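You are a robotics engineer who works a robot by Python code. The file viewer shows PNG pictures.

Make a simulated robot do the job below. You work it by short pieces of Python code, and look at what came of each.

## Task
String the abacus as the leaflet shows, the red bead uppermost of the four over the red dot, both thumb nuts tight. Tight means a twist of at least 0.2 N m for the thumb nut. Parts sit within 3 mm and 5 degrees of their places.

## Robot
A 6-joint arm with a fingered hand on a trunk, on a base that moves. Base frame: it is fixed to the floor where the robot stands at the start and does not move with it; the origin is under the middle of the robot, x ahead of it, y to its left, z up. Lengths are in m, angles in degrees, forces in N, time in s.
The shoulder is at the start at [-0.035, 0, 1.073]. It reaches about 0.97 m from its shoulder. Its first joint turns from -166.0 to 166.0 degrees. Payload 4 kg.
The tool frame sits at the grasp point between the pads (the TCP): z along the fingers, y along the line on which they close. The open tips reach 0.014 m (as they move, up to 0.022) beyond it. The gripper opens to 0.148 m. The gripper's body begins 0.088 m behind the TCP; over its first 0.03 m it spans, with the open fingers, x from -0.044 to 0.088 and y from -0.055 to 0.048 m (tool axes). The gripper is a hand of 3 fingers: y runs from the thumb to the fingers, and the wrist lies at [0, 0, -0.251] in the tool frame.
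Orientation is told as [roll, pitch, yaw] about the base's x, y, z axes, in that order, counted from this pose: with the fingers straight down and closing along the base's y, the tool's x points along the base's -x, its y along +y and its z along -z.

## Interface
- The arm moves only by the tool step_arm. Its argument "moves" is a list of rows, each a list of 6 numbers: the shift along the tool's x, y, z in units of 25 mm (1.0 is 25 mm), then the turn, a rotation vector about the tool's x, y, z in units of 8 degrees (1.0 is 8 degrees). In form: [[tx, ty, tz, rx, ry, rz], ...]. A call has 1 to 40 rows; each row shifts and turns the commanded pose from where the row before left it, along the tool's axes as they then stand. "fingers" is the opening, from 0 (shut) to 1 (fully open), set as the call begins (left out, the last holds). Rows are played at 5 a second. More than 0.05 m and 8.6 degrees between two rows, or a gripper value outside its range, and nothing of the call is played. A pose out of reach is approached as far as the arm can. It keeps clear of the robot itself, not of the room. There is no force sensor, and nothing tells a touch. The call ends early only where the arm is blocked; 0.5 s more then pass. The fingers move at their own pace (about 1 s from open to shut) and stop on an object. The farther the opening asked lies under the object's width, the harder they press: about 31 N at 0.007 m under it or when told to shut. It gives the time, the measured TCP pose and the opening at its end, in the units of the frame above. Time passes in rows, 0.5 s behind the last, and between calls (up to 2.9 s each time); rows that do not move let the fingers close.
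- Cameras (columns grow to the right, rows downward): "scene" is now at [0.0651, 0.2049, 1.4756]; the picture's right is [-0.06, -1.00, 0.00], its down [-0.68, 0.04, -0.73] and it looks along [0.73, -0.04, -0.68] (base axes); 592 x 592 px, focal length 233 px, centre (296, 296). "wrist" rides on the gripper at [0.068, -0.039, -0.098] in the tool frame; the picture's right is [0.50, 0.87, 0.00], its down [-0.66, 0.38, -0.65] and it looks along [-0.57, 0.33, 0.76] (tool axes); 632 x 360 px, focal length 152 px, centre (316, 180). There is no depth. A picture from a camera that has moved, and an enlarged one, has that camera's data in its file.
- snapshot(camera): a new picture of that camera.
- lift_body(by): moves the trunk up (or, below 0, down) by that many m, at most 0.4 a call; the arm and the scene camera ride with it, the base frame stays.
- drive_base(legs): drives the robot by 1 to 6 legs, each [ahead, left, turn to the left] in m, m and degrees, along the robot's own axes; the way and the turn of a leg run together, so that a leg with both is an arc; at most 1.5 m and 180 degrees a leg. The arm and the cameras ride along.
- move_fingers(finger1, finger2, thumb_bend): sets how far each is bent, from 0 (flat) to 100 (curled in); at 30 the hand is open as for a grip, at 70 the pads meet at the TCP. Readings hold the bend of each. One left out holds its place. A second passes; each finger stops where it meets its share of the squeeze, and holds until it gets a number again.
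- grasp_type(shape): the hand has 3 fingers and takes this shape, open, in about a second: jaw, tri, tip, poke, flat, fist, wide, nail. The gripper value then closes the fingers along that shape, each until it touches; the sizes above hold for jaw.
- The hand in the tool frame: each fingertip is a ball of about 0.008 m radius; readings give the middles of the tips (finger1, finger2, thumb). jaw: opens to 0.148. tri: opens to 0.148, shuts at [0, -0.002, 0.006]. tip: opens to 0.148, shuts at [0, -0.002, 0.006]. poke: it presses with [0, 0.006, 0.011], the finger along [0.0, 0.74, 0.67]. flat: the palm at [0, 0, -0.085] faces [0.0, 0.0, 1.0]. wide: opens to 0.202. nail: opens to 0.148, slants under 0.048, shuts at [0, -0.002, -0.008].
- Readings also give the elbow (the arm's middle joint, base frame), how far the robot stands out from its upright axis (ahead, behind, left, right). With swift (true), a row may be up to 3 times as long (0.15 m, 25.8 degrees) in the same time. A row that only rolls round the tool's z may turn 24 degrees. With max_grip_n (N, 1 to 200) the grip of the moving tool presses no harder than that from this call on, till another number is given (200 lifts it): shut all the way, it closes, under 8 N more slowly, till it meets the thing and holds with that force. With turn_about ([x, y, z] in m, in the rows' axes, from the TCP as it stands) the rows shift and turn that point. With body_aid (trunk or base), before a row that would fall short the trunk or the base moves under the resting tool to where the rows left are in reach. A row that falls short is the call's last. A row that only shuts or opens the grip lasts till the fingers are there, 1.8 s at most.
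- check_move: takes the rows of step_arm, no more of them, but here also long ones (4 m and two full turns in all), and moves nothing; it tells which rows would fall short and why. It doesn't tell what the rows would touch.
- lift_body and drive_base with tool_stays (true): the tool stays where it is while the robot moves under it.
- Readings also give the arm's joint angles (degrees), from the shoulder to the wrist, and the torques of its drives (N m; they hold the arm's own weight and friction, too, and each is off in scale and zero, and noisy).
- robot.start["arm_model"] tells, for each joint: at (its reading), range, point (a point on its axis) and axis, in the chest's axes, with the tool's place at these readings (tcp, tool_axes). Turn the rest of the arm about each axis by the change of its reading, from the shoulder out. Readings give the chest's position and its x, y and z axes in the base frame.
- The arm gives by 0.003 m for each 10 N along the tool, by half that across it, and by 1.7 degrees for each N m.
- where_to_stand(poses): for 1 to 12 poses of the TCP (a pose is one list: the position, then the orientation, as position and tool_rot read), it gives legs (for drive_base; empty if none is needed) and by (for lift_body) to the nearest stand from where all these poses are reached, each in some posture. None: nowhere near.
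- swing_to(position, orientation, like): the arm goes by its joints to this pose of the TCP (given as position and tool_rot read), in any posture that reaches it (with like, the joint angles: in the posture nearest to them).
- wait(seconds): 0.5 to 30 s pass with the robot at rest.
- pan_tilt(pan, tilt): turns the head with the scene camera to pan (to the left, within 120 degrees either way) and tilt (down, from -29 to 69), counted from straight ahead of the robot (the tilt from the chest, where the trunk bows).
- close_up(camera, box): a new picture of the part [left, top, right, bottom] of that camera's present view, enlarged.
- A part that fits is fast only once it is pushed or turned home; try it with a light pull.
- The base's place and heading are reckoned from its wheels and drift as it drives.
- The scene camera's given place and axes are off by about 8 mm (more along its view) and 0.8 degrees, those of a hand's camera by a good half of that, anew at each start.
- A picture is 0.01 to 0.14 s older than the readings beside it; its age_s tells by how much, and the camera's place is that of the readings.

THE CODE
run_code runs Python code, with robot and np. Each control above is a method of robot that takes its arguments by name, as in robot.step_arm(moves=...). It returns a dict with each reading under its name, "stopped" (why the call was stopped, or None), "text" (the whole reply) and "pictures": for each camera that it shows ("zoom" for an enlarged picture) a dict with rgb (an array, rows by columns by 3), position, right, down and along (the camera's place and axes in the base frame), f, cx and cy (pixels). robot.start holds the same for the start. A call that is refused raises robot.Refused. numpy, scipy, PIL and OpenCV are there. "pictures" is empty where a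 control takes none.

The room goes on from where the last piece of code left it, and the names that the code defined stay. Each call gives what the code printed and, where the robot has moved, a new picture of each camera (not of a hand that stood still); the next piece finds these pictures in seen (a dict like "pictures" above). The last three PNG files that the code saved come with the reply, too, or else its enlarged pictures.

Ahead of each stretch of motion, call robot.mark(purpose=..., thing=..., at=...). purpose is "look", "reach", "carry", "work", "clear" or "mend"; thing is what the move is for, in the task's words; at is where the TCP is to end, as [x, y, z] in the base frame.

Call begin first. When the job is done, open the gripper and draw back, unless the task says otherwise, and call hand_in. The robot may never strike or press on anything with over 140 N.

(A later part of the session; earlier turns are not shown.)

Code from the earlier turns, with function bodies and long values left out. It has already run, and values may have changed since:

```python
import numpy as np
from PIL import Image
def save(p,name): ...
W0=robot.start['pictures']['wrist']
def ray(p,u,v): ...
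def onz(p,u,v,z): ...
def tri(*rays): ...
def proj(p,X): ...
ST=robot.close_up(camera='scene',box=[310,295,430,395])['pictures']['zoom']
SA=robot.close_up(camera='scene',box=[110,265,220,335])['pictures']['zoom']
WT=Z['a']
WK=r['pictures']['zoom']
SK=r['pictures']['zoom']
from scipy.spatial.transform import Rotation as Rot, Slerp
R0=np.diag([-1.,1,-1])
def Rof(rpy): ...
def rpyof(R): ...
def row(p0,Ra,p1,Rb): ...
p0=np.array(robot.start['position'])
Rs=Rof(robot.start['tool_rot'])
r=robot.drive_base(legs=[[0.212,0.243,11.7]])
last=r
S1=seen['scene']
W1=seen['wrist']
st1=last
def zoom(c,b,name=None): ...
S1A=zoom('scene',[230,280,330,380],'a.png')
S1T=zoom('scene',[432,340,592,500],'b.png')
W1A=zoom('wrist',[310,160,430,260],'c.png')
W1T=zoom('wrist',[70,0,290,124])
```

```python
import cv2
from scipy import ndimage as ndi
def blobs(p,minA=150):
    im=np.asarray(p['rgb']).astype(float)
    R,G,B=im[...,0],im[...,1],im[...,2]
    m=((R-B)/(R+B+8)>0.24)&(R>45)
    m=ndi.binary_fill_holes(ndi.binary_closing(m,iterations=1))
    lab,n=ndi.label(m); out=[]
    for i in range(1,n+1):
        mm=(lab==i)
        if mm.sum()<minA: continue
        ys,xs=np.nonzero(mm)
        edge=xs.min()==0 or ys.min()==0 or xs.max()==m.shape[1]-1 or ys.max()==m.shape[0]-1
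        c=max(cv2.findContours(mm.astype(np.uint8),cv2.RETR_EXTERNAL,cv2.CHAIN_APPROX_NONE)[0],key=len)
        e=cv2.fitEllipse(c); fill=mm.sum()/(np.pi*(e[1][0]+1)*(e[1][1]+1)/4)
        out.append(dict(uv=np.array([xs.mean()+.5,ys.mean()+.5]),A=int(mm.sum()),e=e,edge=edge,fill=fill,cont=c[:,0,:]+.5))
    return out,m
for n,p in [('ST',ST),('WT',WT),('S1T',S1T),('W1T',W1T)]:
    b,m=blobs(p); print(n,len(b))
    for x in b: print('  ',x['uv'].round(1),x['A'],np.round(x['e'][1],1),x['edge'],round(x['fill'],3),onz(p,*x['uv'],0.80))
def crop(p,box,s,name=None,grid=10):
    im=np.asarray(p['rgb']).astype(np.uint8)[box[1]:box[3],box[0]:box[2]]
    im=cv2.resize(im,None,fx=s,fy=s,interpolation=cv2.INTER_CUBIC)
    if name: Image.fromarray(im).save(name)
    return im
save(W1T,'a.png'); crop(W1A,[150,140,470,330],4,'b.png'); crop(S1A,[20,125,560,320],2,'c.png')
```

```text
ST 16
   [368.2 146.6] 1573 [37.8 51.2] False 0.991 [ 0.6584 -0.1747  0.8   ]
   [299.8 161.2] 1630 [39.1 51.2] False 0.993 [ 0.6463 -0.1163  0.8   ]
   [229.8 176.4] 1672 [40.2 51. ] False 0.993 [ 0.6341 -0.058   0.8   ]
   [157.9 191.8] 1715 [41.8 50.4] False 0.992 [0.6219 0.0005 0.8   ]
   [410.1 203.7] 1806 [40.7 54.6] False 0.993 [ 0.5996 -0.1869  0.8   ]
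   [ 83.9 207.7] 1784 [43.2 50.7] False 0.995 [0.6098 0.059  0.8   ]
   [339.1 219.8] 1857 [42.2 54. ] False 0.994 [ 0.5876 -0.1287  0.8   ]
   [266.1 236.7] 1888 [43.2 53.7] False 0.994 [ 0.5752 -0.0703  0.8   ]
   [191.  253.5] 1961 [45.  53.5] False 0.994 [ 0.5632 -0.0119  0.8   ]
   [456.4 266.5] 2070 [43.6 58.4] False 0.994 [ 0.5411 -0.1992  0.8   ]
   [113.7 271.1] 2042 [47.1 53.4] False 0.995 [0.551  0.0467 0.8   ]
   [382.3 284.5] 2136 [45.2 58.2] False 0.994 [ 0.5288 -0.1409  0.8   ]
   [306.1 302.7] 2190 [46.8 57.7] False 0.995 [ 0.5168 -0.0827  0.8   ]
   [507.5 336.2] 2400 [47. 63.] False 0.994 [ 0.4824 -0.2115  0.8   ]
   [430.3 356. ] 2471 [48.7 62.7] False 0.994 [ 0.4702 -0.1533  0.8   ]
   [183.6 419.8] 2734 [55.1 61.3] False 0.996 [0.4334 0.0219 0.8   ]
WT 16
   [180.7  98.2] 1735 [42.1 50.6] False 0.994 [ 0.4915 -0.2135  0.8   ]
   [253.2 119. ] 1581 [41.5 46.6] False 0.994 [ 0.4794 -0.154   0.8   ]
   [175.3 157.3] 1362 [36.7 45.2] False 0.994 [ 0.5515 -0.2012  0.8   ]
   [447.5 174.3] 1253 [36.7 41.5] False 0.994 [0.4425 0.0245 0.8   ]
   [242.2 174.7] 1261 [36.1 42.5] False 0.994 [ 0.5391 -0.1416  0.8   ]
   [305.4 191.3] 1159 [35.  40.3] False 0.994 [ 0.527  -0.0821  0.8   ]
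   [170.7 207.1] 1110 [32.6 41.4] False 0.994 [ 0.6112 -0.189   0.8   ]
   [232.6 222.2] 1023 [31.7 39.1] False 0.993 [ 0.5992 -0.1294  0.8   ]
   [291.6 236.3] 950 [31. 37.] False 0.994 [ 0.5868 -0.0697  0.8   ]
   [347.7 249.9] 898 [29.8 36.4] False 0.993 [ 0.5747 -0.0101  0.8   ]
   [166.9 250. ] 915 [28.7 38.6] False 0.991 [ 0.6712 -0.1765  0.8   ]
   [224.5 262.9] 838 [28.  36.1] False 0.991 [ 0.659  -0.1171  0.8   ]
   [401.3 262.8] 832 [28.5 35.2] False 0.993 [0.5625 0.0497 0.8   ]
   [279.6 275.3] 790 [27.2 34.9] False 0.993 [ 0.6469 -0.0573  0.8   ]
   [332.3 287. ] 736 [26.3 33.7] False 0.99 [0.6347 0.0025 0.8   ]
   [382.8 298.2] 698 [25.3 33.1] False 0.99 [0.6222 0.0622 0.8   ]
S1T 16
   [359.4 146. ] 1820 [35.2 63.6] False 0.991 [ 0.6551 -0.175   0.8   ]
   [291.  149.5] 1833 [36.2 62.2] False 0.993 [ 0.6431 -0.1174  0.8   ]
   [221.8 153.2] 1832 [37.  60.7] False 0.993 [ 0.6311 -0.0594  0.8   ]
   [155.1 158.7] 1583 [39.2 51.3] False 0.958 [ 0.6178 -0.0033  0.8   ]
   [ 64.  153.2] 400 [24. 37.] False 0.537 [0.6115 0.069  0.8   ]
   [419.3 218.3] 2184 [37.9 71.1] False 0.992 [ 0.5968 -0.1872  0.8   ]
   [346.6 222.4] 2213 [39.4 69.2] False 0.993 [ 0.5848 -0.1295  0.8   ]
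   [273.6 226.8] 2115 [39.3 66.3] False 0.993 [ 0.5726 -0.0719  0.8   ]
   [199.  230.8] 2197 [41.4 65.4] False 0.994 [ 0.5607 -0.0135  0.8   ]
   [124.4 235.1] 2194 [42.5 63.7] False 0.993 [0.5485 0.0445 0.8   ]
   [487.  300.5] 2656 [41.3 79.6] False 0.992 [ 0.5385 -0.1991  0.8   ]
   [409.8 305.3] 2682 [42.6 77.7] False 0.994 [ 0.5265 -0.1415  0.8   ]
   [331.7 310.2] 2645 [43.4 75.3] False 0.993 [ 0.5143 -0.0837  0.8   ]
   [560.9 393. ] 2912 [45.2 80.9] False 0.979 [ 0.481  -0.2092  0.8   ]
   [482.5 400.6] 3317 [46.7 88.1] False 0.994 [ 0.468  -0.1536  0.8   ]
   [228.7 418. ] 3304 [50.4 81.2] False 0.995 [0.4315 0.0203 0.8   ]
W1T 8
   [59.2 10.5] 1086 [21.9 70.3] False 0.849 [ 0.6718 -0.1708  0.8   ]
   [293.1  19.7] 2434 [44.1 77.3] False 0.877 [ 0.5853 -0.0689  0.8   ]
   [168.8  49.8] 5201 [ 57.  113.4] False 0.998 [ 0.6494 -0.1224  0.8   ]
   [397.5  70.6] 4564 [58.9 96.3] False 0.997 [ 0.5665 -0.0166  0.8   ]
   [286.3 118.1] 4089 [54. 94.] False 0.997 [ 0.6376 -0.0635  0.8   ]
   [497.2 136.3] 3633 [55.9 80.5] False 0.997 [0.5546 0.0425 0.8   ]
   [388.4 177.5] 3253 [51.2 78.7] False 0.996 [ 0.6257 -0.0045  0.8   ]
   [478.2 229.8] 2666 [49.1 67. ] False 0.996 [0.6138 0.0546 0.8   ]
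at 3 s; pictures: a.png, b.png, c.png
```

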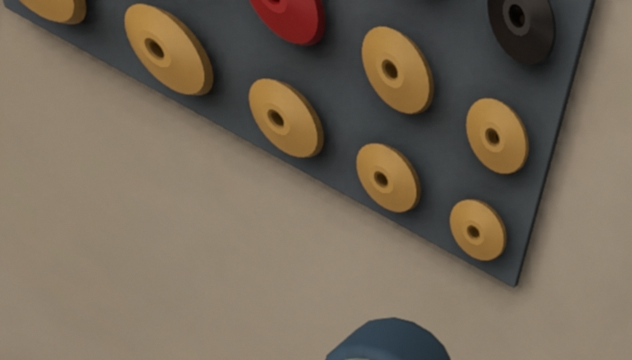

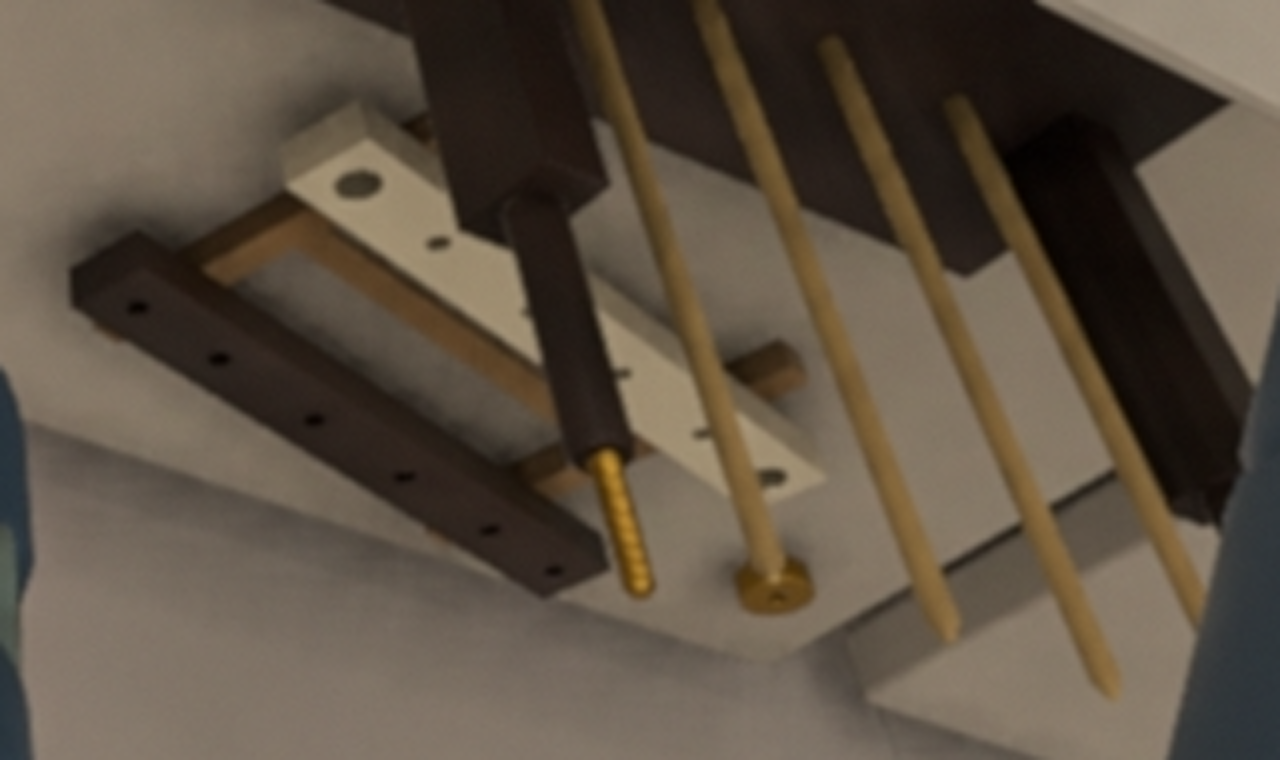

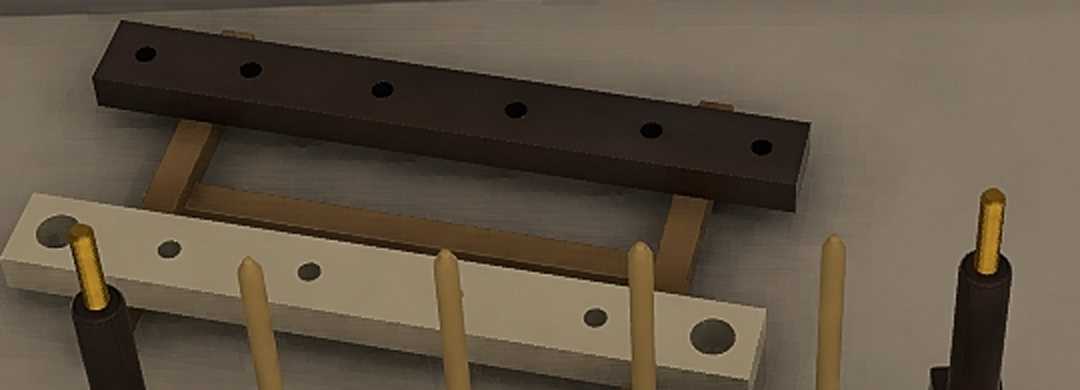

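```python
from scipy.optimize import least_squares
OBS=[]  # (view id, pic, name, uv, sigma_px)
VIEWS={} # id -> (cam, stand)
def addobs(v,p,name,uv,sig): OBS.append((v,{k:p[k] for k in p if k!='rgb'},name,np.array(uv,float),sig))
VIEWS.update({'S0':('scene',0),'W0':('wrist',0),'S1':('scene',1),'W1':('wrist',1)})
g0=np.array([0.4334,0.0219]);gr=np.array([0.0588,0.0123]);gc=np.array([0.0123,-0.0585])
def beadname(X):
    rc=np.linalg.solve(np.c_[gr,gc],X[:2]-g0); return 'b%d%d'%tuple(np.round(rc).astype(int))
for v,p in [('S0',ST),('W0',WT),('S1',S1T),('W1',W1T)]:
    for x in blobs(p)[0]:
        if x['fill']<0.985: continue
        nm=beadname(onz(p,*x['uv'],0.80))
        if nm=='b22' and v=='S1': continue
        addobs(v,p,nm,x['uv'],0.5)
c2=lambda u,v:(20+u/2,125+v/2); c4=lambda u,v:(150+u/4,140+v/4)
for nm,uv in dict(t5=(145.5,54),t4=(250.5,70),t3=(382,90),t2=(515.5,110),t1=(651,130.5),t0=(761.5,147.5),m4=(169,249.5),m3=(309,271.5),m1=(595,317.5),m0=(712.5,337),sL=(80,227),sR=(993,191),r3=(248,259),r2=(446,251),r1=(640,244),r0=(834,237)).items(): addobs('S1',S1A,nm,c2(*uv),0.7)
for nm,uv in dict(t0=(138,307),t1=(219,358),t2=(314,420),t3=(405,476),t4=(490,529),t5=(554,571),m0=(358,184),m1=(438,243),m3=(622,373),m4=(703,434),m5=(771,477),sR=(641,593),r1=(951,639),r2=(1113,696)).items(): addobs('W1',W1A,nm,c4(*uv),0.7)
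for nm,uv in dict(sL=(61,290),sR=(462,226),r3=(148,296),r2=(235,281),r1=(320,267),r0=(403,253),t5=(211,262.5),t4=(259,262),t3=(319,262),t2=(377,261.5),t1=(436,261),m5=(162,337),m4=(214,336),m3=(277,335.5),m1=(402,335),m0=(454,334.5)).items(): addobs('S0',SA,nm,uv,1.0)
CAL={'scene':np.zeros(6),'wrist':np.zeros(6)}
def corr(p,off,view=None,stand=None):
    Rc=np.c_[p['right'],p['down'],p['along']]
    U,_,Vt=np.linalg.svd(Rc);Rc=U@Vt
    o=np.array(p['position'])+Rc@off[:3]; Rc=Rc@Rot.from_rotvec(off[3:]).as_matrix()
    if view is not None:
        o=o+view[:3]; Rc=Rot.from_rotvec(view[3:]).as_matrix()@Rc
    if stand is not None:
        Q=Rot.from_rotvec([0,0,stand[2]]).as_matrix(); o=Q@o+np.r_[stand[:2],0]; Rc=Q@Rc
    q=dict(p); q.update(position=o,right=Rc[:,0],down=Rc[:,1],along=Rc[:,2]); return q
def BA(ref=1,extra=None,verbose=True,vs=(0.0004,0.0015)):
    global PTS,CAL,VOFF,SOFF
    names=sorted({o[2] for o in OBS}); names=[n for n in names if len({o[0] for o in OBS if o[2]==n})>1]
    obs=[o for o in OBS if o[2] in names]
    vids=sorted({o[0] for o in obs}); sids=sorted({VIEWS[v][1] for v in vids}-{ref})
    X0=np.array([tri(*[ray(o[1],*o[3]) for o in obs if o[2]==n])[0] for n in names])
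    def unpack(x):
        cal={'scene':x[:6],'wrist':x[6:12]};k=12
        vo={v:x[k+6*i:k+6*i+6] for i,v in enumerate(vids)};k+=6*len(vids)
        so={s:x[k+3*i:k+3*i+3] for i,s in enumerate(sids)};k+=3*len(sids)
        return cal,vo,so,dict(zip(names,x[k:].reshape(-1,3)))
    def f(x):
        cal,vo,so,P=unpack(x);res=[];cache={}
        for v,p,n,uv,s in obs:
            if v not in cache: cache[v]=corr(p,cal[VIEWS[v][0]],vo[v],so.get(VIEWS[v][1]))
            q=dict(cache[v]);q.update(f=p['f'],cx=p['cx'],cy=p['cy'])
            res.append((proj(q,P[n])-uv)/s)
        res+= [cal['scene']/[.005,.005,.008,.009,.009,.009],cal['wrist']/[.003,.003,.005,.005,.005,.005]]
        res+=[vo[v]/np.repeat(vs,3) for v in vids]+[so[s]/[.008,.008,.015] for s in sids]
        if extra: res+=extra(cal,P)
        return np.concatenate([np.ravel(r) for r in res])
    x0=np.r_[np.zeros(12+6*len(vids)+3*len(sids)),X0.ravel()]
    s=least_squares(f,x0,x_scale=1e-3,loss='soft_l1',f_scale=2.)
    CAL,VOFF,SOFF,PTS=unpack(s.x)
    sd=np.sqrt(np.diag(np.linalg.inv(s.jac.T@s.jac))); c_,v_,s_,P_=unpack(sd)
    if verbose:
        print('rms',np.sqrt(np.mean(s.fun[:2*len(obs)]**2)))
        for c in CAL: print(c,CAL[c],'+-',c_[c])
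        print(SOFF)
        for v in vids: print(v,VOFF[v])
        for n in names: print(n,PTS[n],P_[n])
        for i,o in enumerate(obs):
            if np.abs(s.fun[2*i:2*i+2]).max()>2: print('outlier',o[0],o[2],s.fun[2*i:2*i+2])
def flat(cal,P):
    z=np.array([P[n][2] for n in P if n[0]=='b']); out=[(z-z.mean())/0.0003]
    for c in 'tmrs':
        z=np.array([P[n][2] for n in P if n[0]==c]); out.append((z-z.mean())/0.0005)
    return out
BA(extra=flat)
```

```text
rms 0.2799627886518012
scene [-0.0005 -0.0029  0.0024  0.0008  0.0063 -0.003 ] +- [0.0041 0.0031 0.0053 0.0026 0.0035 0.0033]
wrist [ 0.0004 -0.001  -0.0006  0.0062 -0.0005 -0.0029] +- [0.0029 0.0028 0.0042 0.002  0.0034 0.0036]
{0: array([-0.0002,  0.001 , -0.0036])}
S0 [0.0001 0.     0.0001 0.0002 0.0004 0.0006]
S1 [-0.0001 -0.     -0.0001 -0.0002 -0.0005 -0.0007]
W0 [-0.0001 -0.     -0.0001 -0.0001  0.0008  0.0001]
W1 [ 0.0001  0.      0.0001 -0.0002 -0.0006  0.0001]
b00 [0.4344 0.0178 0.8063] [0.0035 0.0039 0.0062]
b03 [ 0.4707 -0.1568  0.8063] [0.0039 0.0055 0.0062]
b04 [ 0.4826 -0.2151  0.8063] [0.004  0.006  0.0062]
b12 [ 0.517  -0.0867  0.8064] [0.0039 0.0048 0.0062]
b13 [ 0.529  -0.1449  0.8063] [0.0041 0.0054 0.0062]
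b14 [ 0.5412 -0.2032  0.8063] [0.0042 0.0059 0.0062]
b20 [0.5512 0.0417 0.8064] [0.0039 0.0038 0.0062]
b21 [ 0.5632 -0.0166  0.8064] [0.004  0.0042 0.0062]
b22 [ 0.5751 -0.0747  0.8063] [0.0042 0.0047 0.0062]
b23 [ 0.5874 -0.133   0.8064] [0.0044 0.0053 0.0062]
b24 [ 0.5994 -0.1913  0.8063] [0.0045 0.0059 0.0062]
b30 [0.6095 0.0537 0.8063] [0.0042 0.0038 0.0062]
b31 [ 0.6215 -0.0045  0.8064] [0.0044 0.0042 0.0062]
b32 [ 0.6335 -0.0628  0.8064] [0.0045 0.0047 0.0062]
b33 [ 0.6455 -0.121   0.8064] [0.0047 0.0052 0.0062]
b34 [ 0.6578 -0.1793  0.8063] [0.0049 0.0058 0.0062]
m0 [0.7338 0.5621 0.8124] [0.0052 0.0051 0.0062]
m1 [0.7357 0.5991 0.8125] [0.0053 0.0054 0.0062]
m3 [0.7399 0.69   0.8126] [0.0054 0.0063 0.0062]
m4 [0.7421 0.7356 0.8125] [0.0055 0.0068 0.0062]
m5 [0.7429 0.7728 0.8125] [0.0056 0.0072 0.0062]
r0 [0.6345 0.518  0.9808] [0.0043 0.0045 0.0047]
r1 [0.6251 0.5626 0.981 ] [0.0043 0.0049 0.0047]
r2 [0.6161 0.6069 0.9809] [0.0043 0.0053 0.0047]
r3 [0.607  0.6518 0.9805] [0.0043 0.0057 0.0048]
sL [0.5991 0.6878 0.9944] [0.0044 0.0061 0.0047]
sR [0.6421 0.4822 0.9943] [0.0043 0.0042 0.0046]
t0 [0.8129 0.5585 0.8127] [0.0059 0.0052 0.0062]
t1 [0.8149 0.5953 0.8127] [0.006  0.0055 0.0062]
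t2 [0.8172 0.6409 0.8127] [0.006  0.0059 0.0062]
t3 [0.8192 0.6862 0.8127] [0.0061 0.0064 0.0062]
t4 [0.8213 0.7318 0.8127] [0.0062 0.0068 0.0062]
t5 [0.8232 0.7686 0.8127] [0.0063 0.0072 0.0062]
at 3 s; pictures: none, as the robot has not moved
```

```python
from scipy.interpolate import CubicSpline, PchipInterpolator
A0=11.6
LOG=[]
def pose(r=None):
    r=r or last
    return np.array(r['position'],float),Rof(r['tool_rot'])
def RY(a): return Rof([0,0,a+A0])
E1=np.array([np.cos(np.radians(A0)),np.sin(np.radians(A0)),0]);E2=np.array([-E1[1],E1[0],0]);EZ=np.array([0,0,1.])
def T(a,b,z): return a*E1+b*E2+z*EZ
def toT(X): X=np.asarray(X); return np.array([X@E1,X@E2,X[2]])
def chaikin(P,n=4):
    P=np.array(P,float)
    for _ in range(n):
        if len(P)<3: break
        Q=[P[0]]
        for i in range(len(P)-1):
            a,b=P[i],P[i+1]
            if i>0: Q.append(.75*a+.25*b)
            if i<len(P)-2: Q.append(.25*a+.75*b)
        Q.append(P[-1]);P=np.array(Q)
    return P
def path(pts,R1,start=None,v=0.045,acc=0.012,w=7.5,rs=(0,1),v0=0.006,v1=0.004):
    p0,Ra=start or pose()
    P=chaikin([p0]+[np.array(p,float) for p in pts])
    s=np.r_[0,np.cumsum(np.linalg.norm(np.diff(P,axis=0),axis=1))];L=max(s[-1],1e-9)
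    rv=Rot.from_matrix(R1@Ra.T).as_rotvec();ang=np.degrees(np.linalg.norm(rv))
    ss=np.linspace(0,L,600)
    vv=np.minimum(v,np.minimum(np.sqrt(v0**2+2*acc*ss),np.sqrt(v1**2+2*acc*(L-ss))))
    inr=(ss>=rs[0]*L-0.05)&(ss<=rs[1]*L+0.05)
    if ang>1e-3: vv=np.where(inr,np.minimum(vv,w/ang*L*(rs[1]-rs[0])),vv)
    t=np.r_[0,np.cumsum(np.diff(ss)/(.5*(vv[1:]+vv[:-1])))];n=max(1,int(np.ceil(t[-1]-1e-6)))
    sk=np.interp(np.linspace(0,t[-1],n+1),t,ss)[1:]
    out=[]
    for x in sk:
        p=np.array([np.interp(x,s,P[:,i]) for i in range(3)]);u=np.clip((x/L-rs[0])/(rs[1]-rs[0]),0,1)
        out.append((p,Rot.from_rotvec(rv*u).as_matrix()@Ra))
    return out
def rows_of(ps,start=None):
    p0,Ra=start or pose();rows=[]
    for p,R in ps: rows.append(row(p0,Ra,p,R));p0,Ra=p,R
    return rows
def brief(r):
    print('t',r['clock'],'pos',r['position'],'T',toT(r['position']),'rot',r['tool_rot'],'open',r['opening'],'bend',r['bend'],'stop',r['stopped'])
def play(ps,start=None,quiet=False,**kw):
    global last,CMD
    r=robot.step_arm(moves=rows_of(ps,start),**kw);last=r;CMD=ps[-1];LOG.append({k:r[k] for k in r if k!='pictures'})
    if not quiet: brief(r); print('   err',(np.array(r['position'])-ps[-1][0])*1000)
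    return r
def go(pts,R1,fingers=None,start=None,kw={},**k):
    kw=dict(kw)
    if fingers is not None: kw['fingers']=fingers
    return play(path(pts,R1,start,**k),start,**kw)
b=PTS['b30'];tgt=np.r_[b[:2],0.865]
ps=path([tgt+[0,0,0.08],tgt],RY(-30))
print(len(ps),robot.check_move(moves=rows_of(ps))['text'])
robot.mark(purpose='reach',thing='tan bead 1',at=[float(b[0]),float(b[1]),0.815])
r=play(ps,fingers=0.36);print(r['text'])
```

```text
10 every row is in reach
fingertips at the last pose, as now bent (base frame): [[0.554, 0.115, 0.859], [0.689, 0.07, 0.859], [0.583, -0.025, 0.859]]
t 5.7 pos [0.6081, 0.054, 0.8645] T [ 0.6065 -0.0694  0.8645] rot [0.2, 0.0, -18.5] open 0.0522 bend [56.0, 56.0, 56.0] stop None
   err [-1.4342  0.2577 -0.5   ]
clock: 5.7
position: [0.6081, 0.054, 0.8645]
tool_rot: [0.2, 0.0, -18.5]
opening: 0.0522
shape: jaw
bend: [56.0, 56.0, 56.0]
fingertips: [[0.0288, 0.0165, 0.0062], [-0.0287, 0.018, 0.0059], [-0.0004, -0.0336, 0.0051]]
joint angles: [36.5, 28.0, 0.0, 103.8, 8.9, 40.8, -102.5]
joint torques: [2.27, -25.8, -0.33, -5.27, -0.1, 0.02, 0.07]
elbow: [0.3884, 0.1772, 1.3495]
joints allow a turn about the tool's z of: [270.0, -70.0]
trunk travel left (down, up): [-0.225, 0.092]
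robot x, y, heading: [0.1828, 0.2643, 11.5]
stands out: [0.445, 0.302, 0.339, 0.36]
chest position: [0.1194, 0.249, 1.0778]
chest axes: [[0.9647, 0.2021, -0.1686], [-0.205, 0.9788, 0.0], [0.165, 0.0346, 0.9857]]
head pan, tilt: [-3.2, 43.2]
at 6 s; pictures: scene, wrist
```

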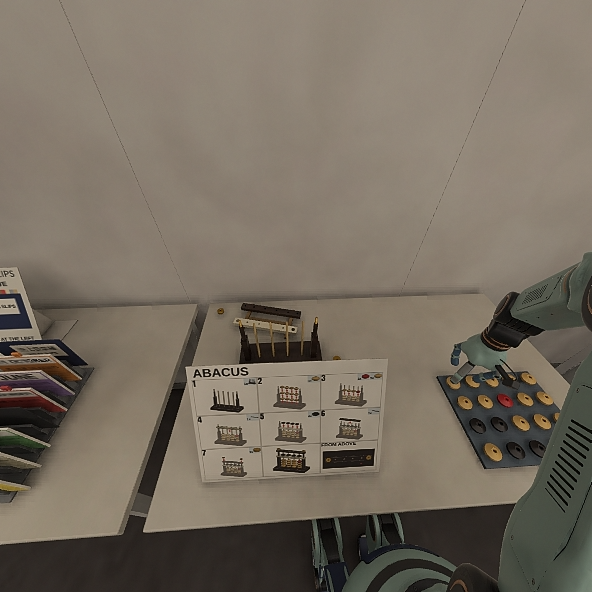

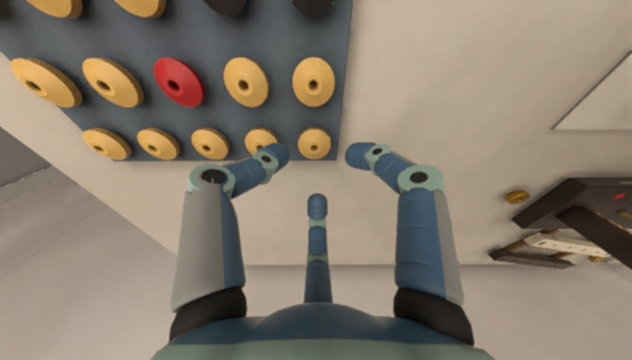

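```python
S2=seen['scene'];W2=seen['wrist'];st2=last
print({k:v for k,v in S2.items() if k!='rgb'});print({k:v for k,v in W2.items() if k!='rgb'})
W2a=zoom('wrist',[230,50,410,225],'a.png'); W2b=zoom('wrist',[5,40,230,170]); W2c=zoom('wrist',[480,165,632,275],'b.png');W2d=zoom('wrist',[215,50,395,170])
S2T=zoom('scene',[432,330,572,470],'c.png'); S2A=zoom('scene',[230,280,330,380])
VIEWS.update({'S2':('scene',1),'W2':('wrist',1)})
def C(p,c): return corr(p,CAL[c])
for v,p,c in [('W2',W2d,'wrist'),('W2',W2b,'wrist'),('S2',S2T,'scene')]:
    for x in blobs(p)[0]:
        X=onz(C(p,c),*x['uv'],0.803);nm=beadname(X)
        print(v,nm,x['uv'].round(1),round(x['fill'],3),x['edge'],X,np.round(x['e'][1],1))
```

```text
{'position': array([0.2044, 0.4775, 1.4756]), 'right': array([ 0.1494, -0.9888,  0.    ]), 'down': array([-0.6764, -0.1022, -0.7294]), 'along': array([ 0.7212,  0.1089, -0.6841]), 'f': 233.4, 'cx': 296.0, 'cy': 296.0, 'age_s': 0.029}
{'position': array([0.5311, 0.0377, 0.964 ]), 'right': array([-0.1974,  0.9803,  0.0022]), 'down': array([0.7419, 0.1479, 0.654 ]), 'along': array([ 0.6408,  0.1307, -0.7565]), 'f': 151.6, 'cx': 316.0, 'cy': 180.0, 'age_s': 0.04}
W2 b20 [342.1  96.2] 0.999 False [0.5514 0.0401 0.803 ] [125.5 148.1]
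W2 b21 [140.6  96.1] 0.998 False [ 0.5634 -0.0191  0.803 ] [120.7 159.1]
W2 b22 [  8.  123.5] 0.819 False [ 0.5791 -0.06    0.803 ] [16.6 84.6]
W2 b30 [344.1 280.1] 0.998 False [0.6102 0.0522 0.803 ] [95.1 97.4]
W2 b31 [179.7 267.8] 0.892 False [ 0.6176 -0.0097  0.803 ] [ 67.5 101.9]
W2 b32 [ 40.9 282.7] 0.971 False [ 0.6347 -0.0625  0.803 ] [ 82.  104.7]
W2 b22 [488.2 116.2] 0.998 False [ 0.5753 -0.0779  0.803 ] [104.3 166.7]
W2 b23 [304.  116.8] 0.997 False [ 0.5874 -0.1366  0.803 ] [ 97.6 192.2]
W2 b24 [119.7 117.3] 0.997 False [ 0.5995 -0.1954  0.803 ] [ 90.8 219. ]
W2 b21 [622.7 101.7] 0.822 False [ 0.5625 -0.0345  0.803 ] [ 20.  100.7]
W2 b32 [573.8 286.9] 0.995 False [ 0.6344 -0.0654  0.803 ] [ 77.2 110.5]
W2 b33 [430.1 287.2] 0.994 False [ 0.6465 -0.1244  0.803 ] [ 72.  124.8]
W2 b34 [286.8 287.6] 0.994 False [ 0.6587 -0.1832  0.803 ] [ 67.8 140.3]
S2 b54 [261.8  57. ] 0.094 False [ 0.7862 -0.1381  0.803 ] [ 83.  142.8]
S2 b54 [280.9  52.1] 0.456 False [ 0.7939 -0.1562  0.803 ] [12.1 69.1]
S2 b34 [407. 207.] 0.991 False [ 0.66   -0.1818  0.803 ] [40.  72.8]
S2 b33 [338.1 199.5] 0.938 False [ 0.6588 -0.1349  0.803 ] [12.2 36.8]
S2 b31 [166.9 221.8] 0.862 False [ 0.6216 -0.0035  0.803 ] [38.7 68.7]
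S2 b30 [ 87.1 229.5] 0.674 False [0.6068 0.0554 0.803 ] [43.5 62.1]
S2 b32 [255.6 223.2] 0.944 False [ 0.63   -0.0664  0.803 ] [33.8 58. ]
S2 b24 [475.  289.4] 0.993 False [ 0.6014 -0.1937  0.803 ] [43.4 81. ]
S2 b23 [392.1 294.2] 0.993 False [ 0.5893 -0.1354  0.803 ] [44.8 79.2]
S2 b22 [309.  299.3] 0.994 False [ 0.577  -0.0774  0.803 ] [45.3 74.8]
S2 b21 [223.7 303.9] 0.994 False [ 0.565  -0.0185  0.803 ] [47.1 74.7]
S2 b20 [138.4 308.9] 0.994 False [0.5528 0.04   0.803 ] [48.5 72.6]
S2 b14 [524.7 366.8] 0.88 False [ 0.551  -0.1944  0.803 ] [23.4 40. ]
S2 b13 [464.  388.5] 0.994 False [ 0.5307 -0.1473  0.803 ] [48.8 88.5]
S2 b12 [374.8 394.2] 0.994 False [ 0.5186 -0.0889  0.803 ] [49.7 86.1]
S2 b00 [257.2 517. ] 0.995 False [0.4356 0.0161 0.803 ] [57.4 92.7]
at 6 s; pictures: a.png, b.png, c.png
```

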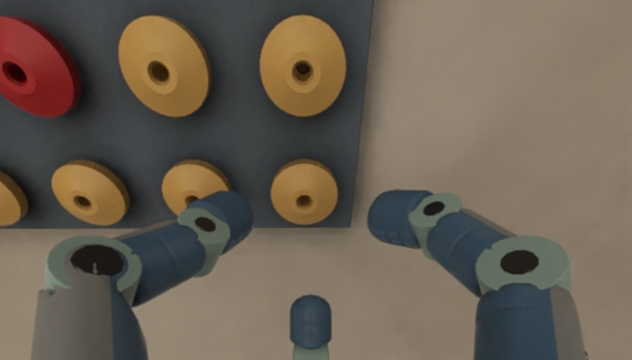

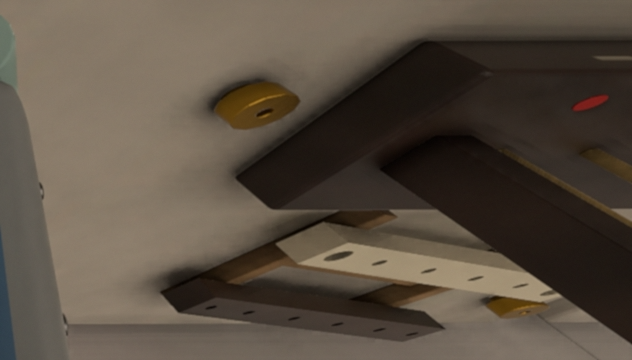

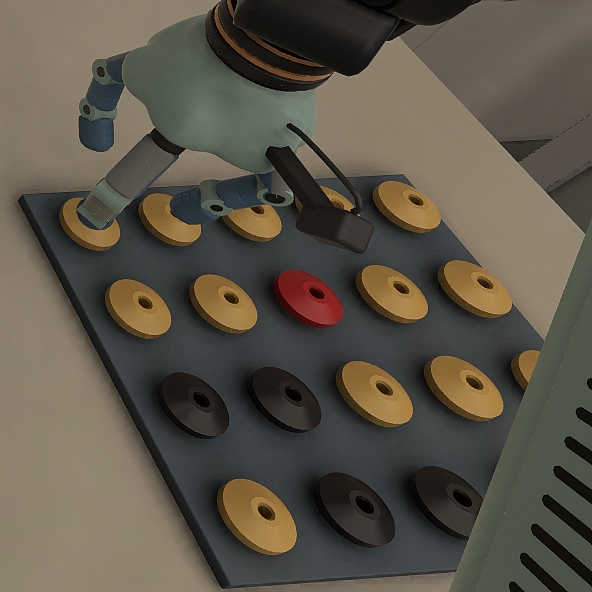

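```python
TH=np.linspace(0,2*np.pi,72,endpoint=False);CIRC=np.c_[np.cos(TH),np.sin(TH),0*TH]
def projN(p,X):
    d=np.asarray(X)-p['position'];z=d@p['along']
    return np.c_[p['cx']+p['f']*(d@p['right'])/z,p['cy']+p['f']*(d@p['down'])/z]
def beadpts(c,sh,Rb=np.eye(3)):
    R,h,r,H=sh
    return c+np.vstack([CIRC*R+[0,0,h],CIRC*R-[0,0,h],CIRC*r+[0,0,H],CIRC*r-[0,0,H]])@Rb.T
DIRS=CIRC[::2,:2]
def supp(P): return (P@DIRS.T).max(0)
items=[]
for v,p,c in [('W2',W2d,'wrist'),('W2',W2b,'wrist'),('W1',W1T,'wrist'),('S2',S2T,'scene')]:
    for x in blobs(p)[0]:
        if x['fill']>0.99 and not x['edge']: items.append((v,C(p,c),x))
def f(x):
    return np.concatenate([supp(projN(p,beadpts(np.r_[x[4+2*i:6+2*i],0.803],x[:4])))-(supp(b['cont'])+0.2) for i,(v,p,b) in enumerate(items)])
x0=np.r_[0.019,0.002,0.006,0.009,np.concatenate([onz(p,*b['uv'],0.803)[:2] for v,p,b in items])]
s=least_squares(f,x0,x_scale=1e-3);print(s.x[:4],np.std(s.fun));SH=s.x[:4].copy()
def hullc(P):
    h=cv2.convexHull(P.astype(np.float32));m=cv2.moments(h);return np.array([m['m10']/m['m00'],m['m01']/m['m00']])
def addbeads(v,p,c,z=0.803,skip=()):
    q=C(p,c)
    for x in blobs(p)[0]:
        if x['fill']<0.988 or x['edge']: continue
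        X=onz(q,*x['uv'],z);nm=beadname(X)
        if nm in skip: continue
        uv=x['uv']-(hullc(projN(q,beadpts(X,SH)))-proj(q,X))
        addobs(v,p,nm,uv,0.5)
OBS[:]=[o for o in OBS if o[2][0]!='b']
for v,p,c in [('S0',ST,'scene'),('W0',WT,'wrist'),('S1',S1T,'scene'),('W1',W1T,'wrist'),('W2',W2d,'wrist'),('W2',W2b,'wrist'),('S2',S2T,'scene')]: addbeads(v,p,c,skip=('b22',) if c=='scene' else ())
for nm,uv in dict(t0=(211,307),t1=(249,312.5),t2=(295,318.5),t3=(337,324.5),t4=(377,330),t5=(409,334.5),m0=(339,256),m1=(379,263),m2=(429,271),m3=(476,279),m4=(519,286)).items(): addobs('W2',W2c,nm,uv,1.0)
# same abacus picks in the second scene picture, by image shift
sh,_=cv2.phaseCorrelate(cv2.cvtColor(S1A['rgb'],cv2.COLOR_RGB2GRAY).astype(np.float32),cv2.cvtColor(S2A['rgb'],cv2.COLOR_RGB2GRAY).astype(np.float32));print(sh, proj(S2A,PTS['r1'])-proj(S1A,PTS['r1']))
BA(extra=flat)
```

```text
[ 0.0185  0.0032  0.0161 -0.0026] 0.48057872703849447
(-4.451564777384135, -2.5345567208364628) [-3.7036 -0.9693]
rms 0.2912479812166655
scene [-0.0025 -0.0034 -0.0008 -0.0004  0.0066 -0.0024] +- [0.0023 0.003  0.0032 0.0021 0.0032 0.003 ]
wrist [-0.0003 -0.0023 -0.0018  0.007   0.0008 -0.0019] +- [0.0015 0.0024 0.003  0.0018 0.0029 0.0032]
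{0: array([-0.0016, -0.0018, -0.0034])}
S0 [0.0001 0.0001 0.0001 0.0002 0.0006 0.0007]
S1 [-0.0001 -0.0001 -0.0001 -0.0001 -0.0005 -0.0004]
S2 [ 0.      0.      0.     -0.0002 -0.0002 -0.0003]
W0 [-0.0001 -0.0001 -0.0001 -0.0004  0.0009 -0.    ]
W1 [ 0.0001  0.      0.0001 -0.0006 -0.0006 -0.0004]
W2 [-0.      0.      0.      0.0007 -0.0002  0.0006]
b00 [0.4334 0.0158 0.8027] [0.0015 0.0015 0.0037]
b03 [ 0.4699 -0.1603  0.8027] [0.0016 0.0015 0.0037]
b04 [ 0.4819 -0.2191  0.8027] [0.0018 0.0015 0.0037]
b12 [ 0.5165 -0.0896  0.8028] [0.0016 0.0016 0.0037]
b13 [ 0.5286 -0.1482  0.8027] [0.0017 0.0016 0.0037]
b14 [ 0.5408 -0.207   0.8027] [0.0018 0.0016 0.0037]
b20 [0.551  0.0398 0.8028] [0.0016 0.0016 0.0037]
b21 [ 0.5632 -0.019   0.8027] [0.0016 0.0016 0.0037]
b22 [ 0.5752 -0.0777  0.8028] [0.0017 0.0017 0.0037]
b23 [ 0.5874 -0.1363  0.8027] [0.0017 0.0017 0.0037]
b24 [ 0.5995 -0.1949  0.8027] [0.0018 0.0018 0.0037]
b30 [0.6097 0.0519 0.8027] [0.0017 0.0018 0.0037]
b31 [ 0.6218 -0.0068  0.8028] [0.0017 0.0018 0.0037]
b32 [ 0.6339 -0.0655  0.8028] [0.0018 0.0018 0.0037]
b33 [ 0.646  -0.1242  0.8028] [0.0018 0.0018 0.0037]
b34 [ 0.6582 -0.1829  0.8027] [0.0019 0.0019 0.0037]
m0 [0.7346 0.5643 0.8091] [0.003  0.0028 0.0038]
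m1 [0.7368 0.6016 0.8089] [0.0031 0.0029 0.0038]
m3 [0.7409 0.6932 0.8092] [0.0035 0.0031 0.0038]
m4 [0.7436 0.7393 0.8088] [0.0036 0.0032 0.0038]
m5 [0.7442 0.7767 0.809 ] [0.0038 0.0034 0.0038]
r0 [0.6349 0.5199 0.9788] [0.0027 0.0025 0.0037]
r1 [0.6255 0.5648 0.979 ] [0.0028 0.0026 0.0036]
r2 [0.6164 0.6095 0.9789] [0.003  0.0027 0.0036]
r3 [0.6073 0.6548 0.9785] [0.0031 0.0028 0.0037]
sL [0.5995 0.6911 0.9924] [0.0033 0.0029 0.0037]
sR [0.6427 0.4838 0.9923] [0.0026 0.0025 0.0036]
t0 [0.8147 0.5607 0.8089] [0.0032 0.003  0.0038]
t1 [0.8166 0.5978 0.8091] [0.0033 0.0031 0.0038]
t2 [0.8186 0.6437 0.8092] [0.0034 0.0032 0.0038]
t3 [0.8211 0.6894 0.809 ] [0.0036 0.0033 0.0038]
t4 [0.8238 0.7355 0.8087] [0.0037 0.0034 0.0038]
t5 [0.8258 0.7727 0.8087] [0.0039 0.0035 0.0038]
at 6 s; pictures: none, as the robot has not moved
```

```python
def toolpose_from_cam(p):
    Rc=np.c_[p['right'],p['down'],p['along']];U,_,Vt=np.linalg.svd(Rc);Rc=U@Vt
    R=Rc@RCT.T; return np.array(p['position'])-R@PCT,R
# nominal camera in tool frame
def camtool(p,r):
    P,R=pose(r);Rc=np.c_[p['right'],p['down'],p['along']]
    return R.T@(p['position']-P),R.T@Rc
for p,r in [(W0,robot.start),(W1,st1),(W2,st2)]: print(camtool(p,r))
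def sphere_outline(p,c,r):
    d=c-p['position'];n=d/np.linalg.norm(d);a=np.cross(n,[0,0,1.]);a/=np.linalg.norm(a);b=np.cross(n,a)
    return projN(p,c+r*(np.outer(np.cos(TH),a)+np.outer(np.sin(TH),b)))
def overlay(p,polys,name,s=2,pts=()):
    im=cv2.resize(np.asarray(p['rgb']).astype(np.uint8),None,fx=s,fy=s,interpolation=cv2.INTER_CUBIC)
    for P in polys: cv2.polylines(im,[np.round((np.array(P)*s-.5)*16).astype(np.int32)],True,(0,255,0),1,cv2.LINE_AA,4)
    for P in pts: cv2.circle(im,tuple(int(x) for x in np.round((np.array(P)*s-.5)*16)),32,(255,0,255),-1,cv2.LINE_AA,4)
    Image.fromarray(im).save(name)
P,R=pose(st2);tips=[P+R@np.array(t) for t in st2['fingertips']]
W2f=zoom('wrist',[250,125,390,230]);q=C(W2f,'wrist')
overlay(q,[sphere_outline(q,t,0.008) for t in tips],'a.png',pts=[proj(q,t) for t in tips])
S2f=zoom('scene',[440,335,510,405]);q=C(S2f,'scene')
overlay(q,[sphere_outline(q,t,0.008) for t in tips],'b.png',pts=[proj(q,t) for t in tips])
```

```text
(array([ 0.0681, -0.0383, -0.0999]), array([[ 0.4998, -0.6544, -0.5674],
       [ 0.8661,  0.3783,  0.3266],
       [ 0.001 , -0.6547,  0.7559]]))
(array([ 0.0686, -0.0396, -0.0987]), array([[ 0.4993, -0.6557, -0.5664],
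       [ 0.8665,  0.3755,  0.329 ],
       [-0.0031, -0.6551,  0.7556]]))
(array([ 0.0678, -0.0395, -0.0996]), array([[ 0.4983, -0.6566, -0.5662],
       [ 0.867 ,  0.3779,  0.3246],
       [ 0.0008, -0.6527,  0.7576]]))
at 6 s; pictures: a.png, b.png
```

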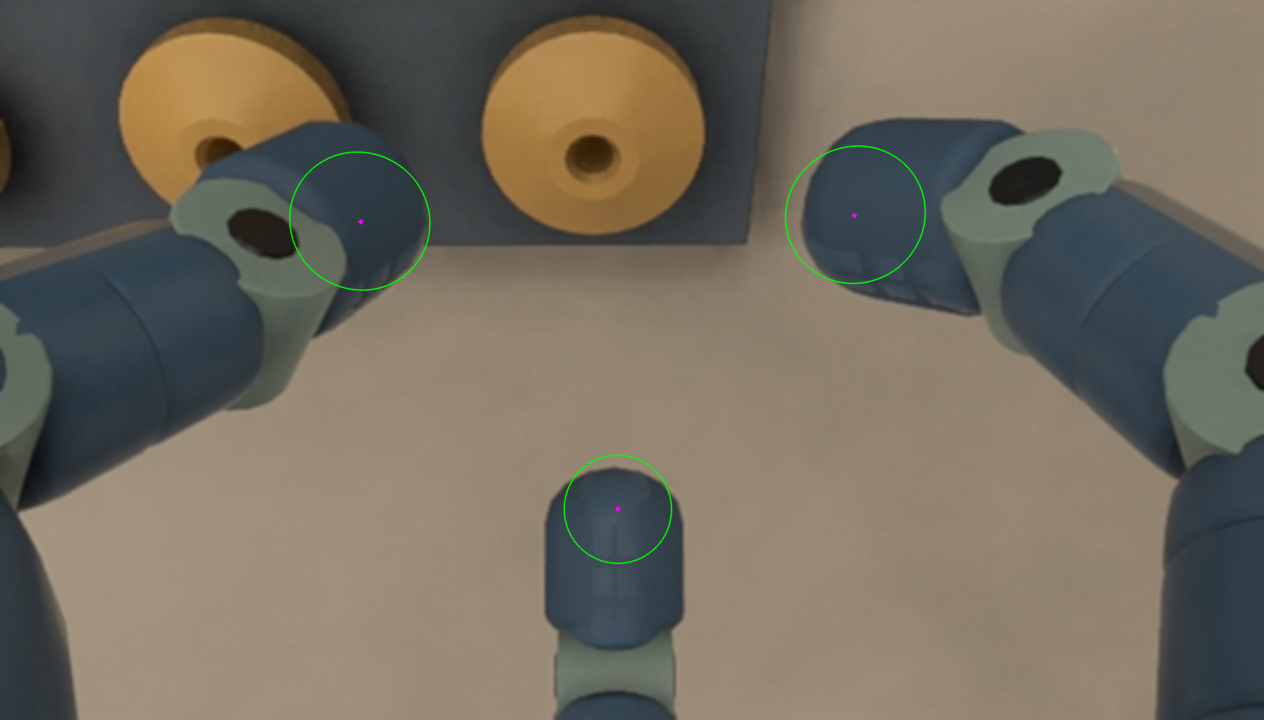

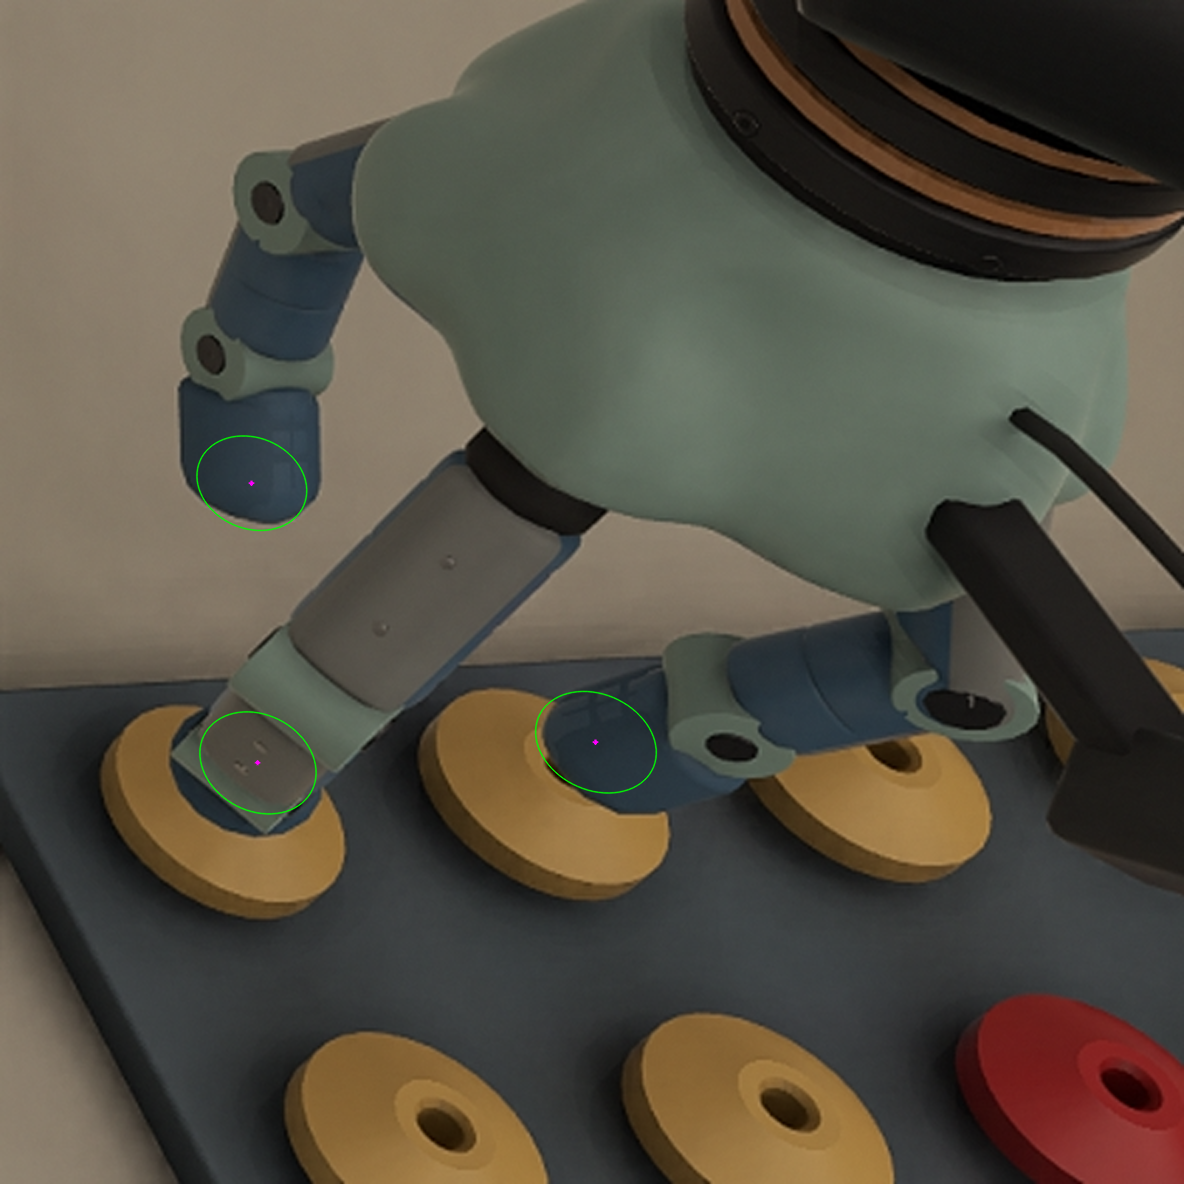

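```python
CT=[camtool(p,r) for p,r in [(W0,robot.start),(W1,st1),(W2,st2)]]
PCT=np.mean([c[0] for c in CT],0);RCT=Rot.from_matrix([c[1] for c in CT]).mean().as_matrix()
def pose(r=None):
    r=r or last
    if r.get('pictures') and 'wrist' in r['pictures']: return toolpose_from_cam(r['pictures']['wrist'])
    return np.array(r['position'],float),Rof(r['tool_rot'])
def play(ps,start=None,quiet=False,**kw):
    global last,CMD
    r=robot.step_arm(moves=rows_of(ps,start),**kw);last=r;CMD=ps[-1];LOG.append({k:r[k] for k in r if k!='pictures'})
    if 'wrist' in r['pictures']: CT.append(camtool(r['pictures']['wrist'],{k:r[k] for k in ('position','tool_rot')}))
    if not quiet:
        brief(r);P,R=pose(); print('   err mm',(P-ps[-1][0])*1000,'deg',np.degrees(Rot.from_matrix(R@ps[-1][1].T).as_rotvec()).round(2))
    return r
def hold(n=1,**kw):
    global last
    r=robot.step_arm(moves=[[0]*6]*n,**kw);last=r;LOG.append({k:r[k] for k in r if k!='pictures'});brief(r);return r
print(pose(),list(last['pictures']))
b=PTS['b30']
r=go([np.r_[b[:2],0.83],np.r_[b[:2],0.809]],RY(-30),v=0.02)
W3=r['pictures']['wrist'];S3=r['pictures']['scene'];st3=r
W3f=zoom('wrist',[250,110,390,230],'a.png');S3f=zoom('scene',[430,345,500,415],'b.png')
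print(r['joint torques'],r['fingertips'])
```

```text
(array([0.6081, 0.054 , 0.8645]), array([[-0.9483,  0.3173,  0.0011],
       [ 0.3173,  0.9483,  0.0033],
       [ 0.    ,  0.0035, -1.    ]])) []
t 7.0 pos [0.6093, 0.0519, 0.8106] T [ 0.6073 -0.0717  0.8106] rot [0.2, 0.1, -18.5] open 0.0522 bend [56.0, 56.0, 56.0] stop None
   err mm [-0.358  -0.0416  1.6   ] deg [ 0.22  0.03 -0.1 ]
Traceback (most recent call last):
  File "code18", line 20, in <module>
    W3=r['pictures']['wrist'];S3=r['pictures']['scene'];st3=r
       ~~~~~~~~~~~~~^^^^^^^^^
KeyError: 'wrist'
at 7 s; pictures: scene, wrist
```

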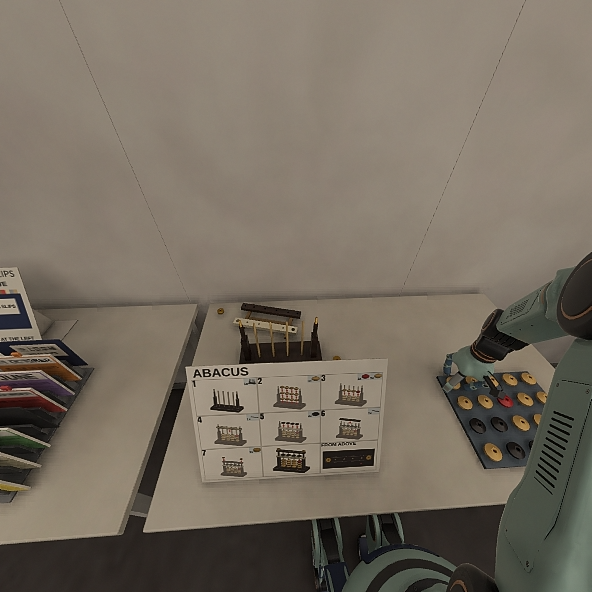

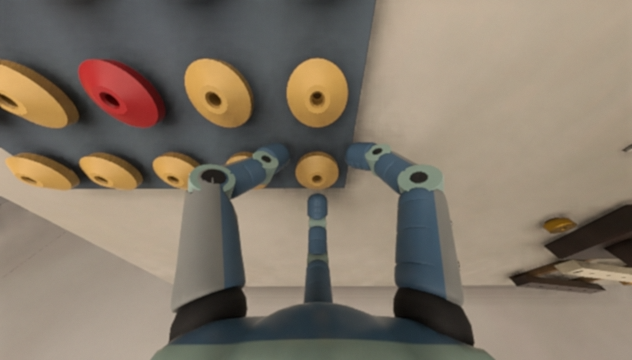

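```python
W3=seen['wrist'];S3=seen['scene'];st3=last
def snap():
    global last
    r=robot.snapshot(camera='wrist'); return r
r=snap();print(r['text']);print(r.keys())
print(toolpose_from_cam(W3)[0],rpyof(toolpose_from_cam(W3)[1]),toolpose_from_cam(W2)[0],rpyof(toolpose_from_cam(W2)[1]),camtool(W3,st3)[0])
W3f=zoom('wrist',[250,110,390,230],'a.png');S3f=zoom('scene',[430,345,500,415],'b.png')
W3d=zoom('wrist',[170,45,380,200]);W3b=zoom('wrist',[0,45,200,200])
print(st3['joint torques'],st3['fingertips'],st2['joint torques'])
P,R=toolpose_from_cam(W3)
q=C(W3d,'wrist')
for x in blobs(W3d)[0]:
    X=onz(q,*x['uv'],0.8027);uv=x['uv']-(hullc(projN(q,beadpts(X,SH)))-proj(q,X));X=onz(q,*uv,0.8027);print(beadname(X),x['fill'],X,X-PTS.get(beadname(X),0),R.T@(X-P))
```

```text
taken
dict_keys(['stopped', 'text', 'taken', 'pictures'])
[0.6089 0.0514 0.8096] [  0.0432   0.0941 -18.5204] [0.6082 0.0533 0.8646] [  0.0825   0.0602 -18.5566] [ 0.0685 -0.0395 -0.0985]
[2.76, -28.28, -0.21, -4.16, -0.01, -0.17, 0.06] [[0.0288, 0.0165, 0.0062], [-0.0287, 0.018, 0.0059], [-0.0004, -0.0336, 0.0051]] [2.27, -25.8, -0.33, -5.27, -0.1, 0.02, 0.07]
b20 0.9986751675547847 [0.5502 0.0402 0.8027] [-0.0008  0.0004 -0.0001] [ 0.0521 -0.0292  0.007 ]
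b21 0.9982501057991476 [ 0.5623 -0.0184  0.8027] [-0.0008  0.0006 -0.    ] [ 0.022  -0.0809  0.0069]
b22 0.829695375216043 [ 0.5787 -0.0639  0.8027] [ 0.0035  0.0138 -0.0001] [-0.008  -0.1189  0.0068]
b30 0.9971397506004164 [0.6085 0.0523 0.8027] [-0.0011  0.0003 -0.    ] [0.0006 0.0007 0.0069]
b31 0.8749455957546032 [ 0.6076 -0.0121  0.8027] [-0.0142 -0.0053 -0.0001] [-0.0189 -0.0606  0.0068]
b32 0.9118346601494689 [ 0.6312 -0.0683  0.8027] [-0.0027 -0.0029 -0.0001] [-0.0592 -0.1064  0.0067]
b31 0.9635356777904698 [0.6383 0.0032 0.8027] [ 0.0165  0.01   -0.0001] [-0.0432 -0.0363  0.0068]
at 7 s; pictures: a.png, b.png
```

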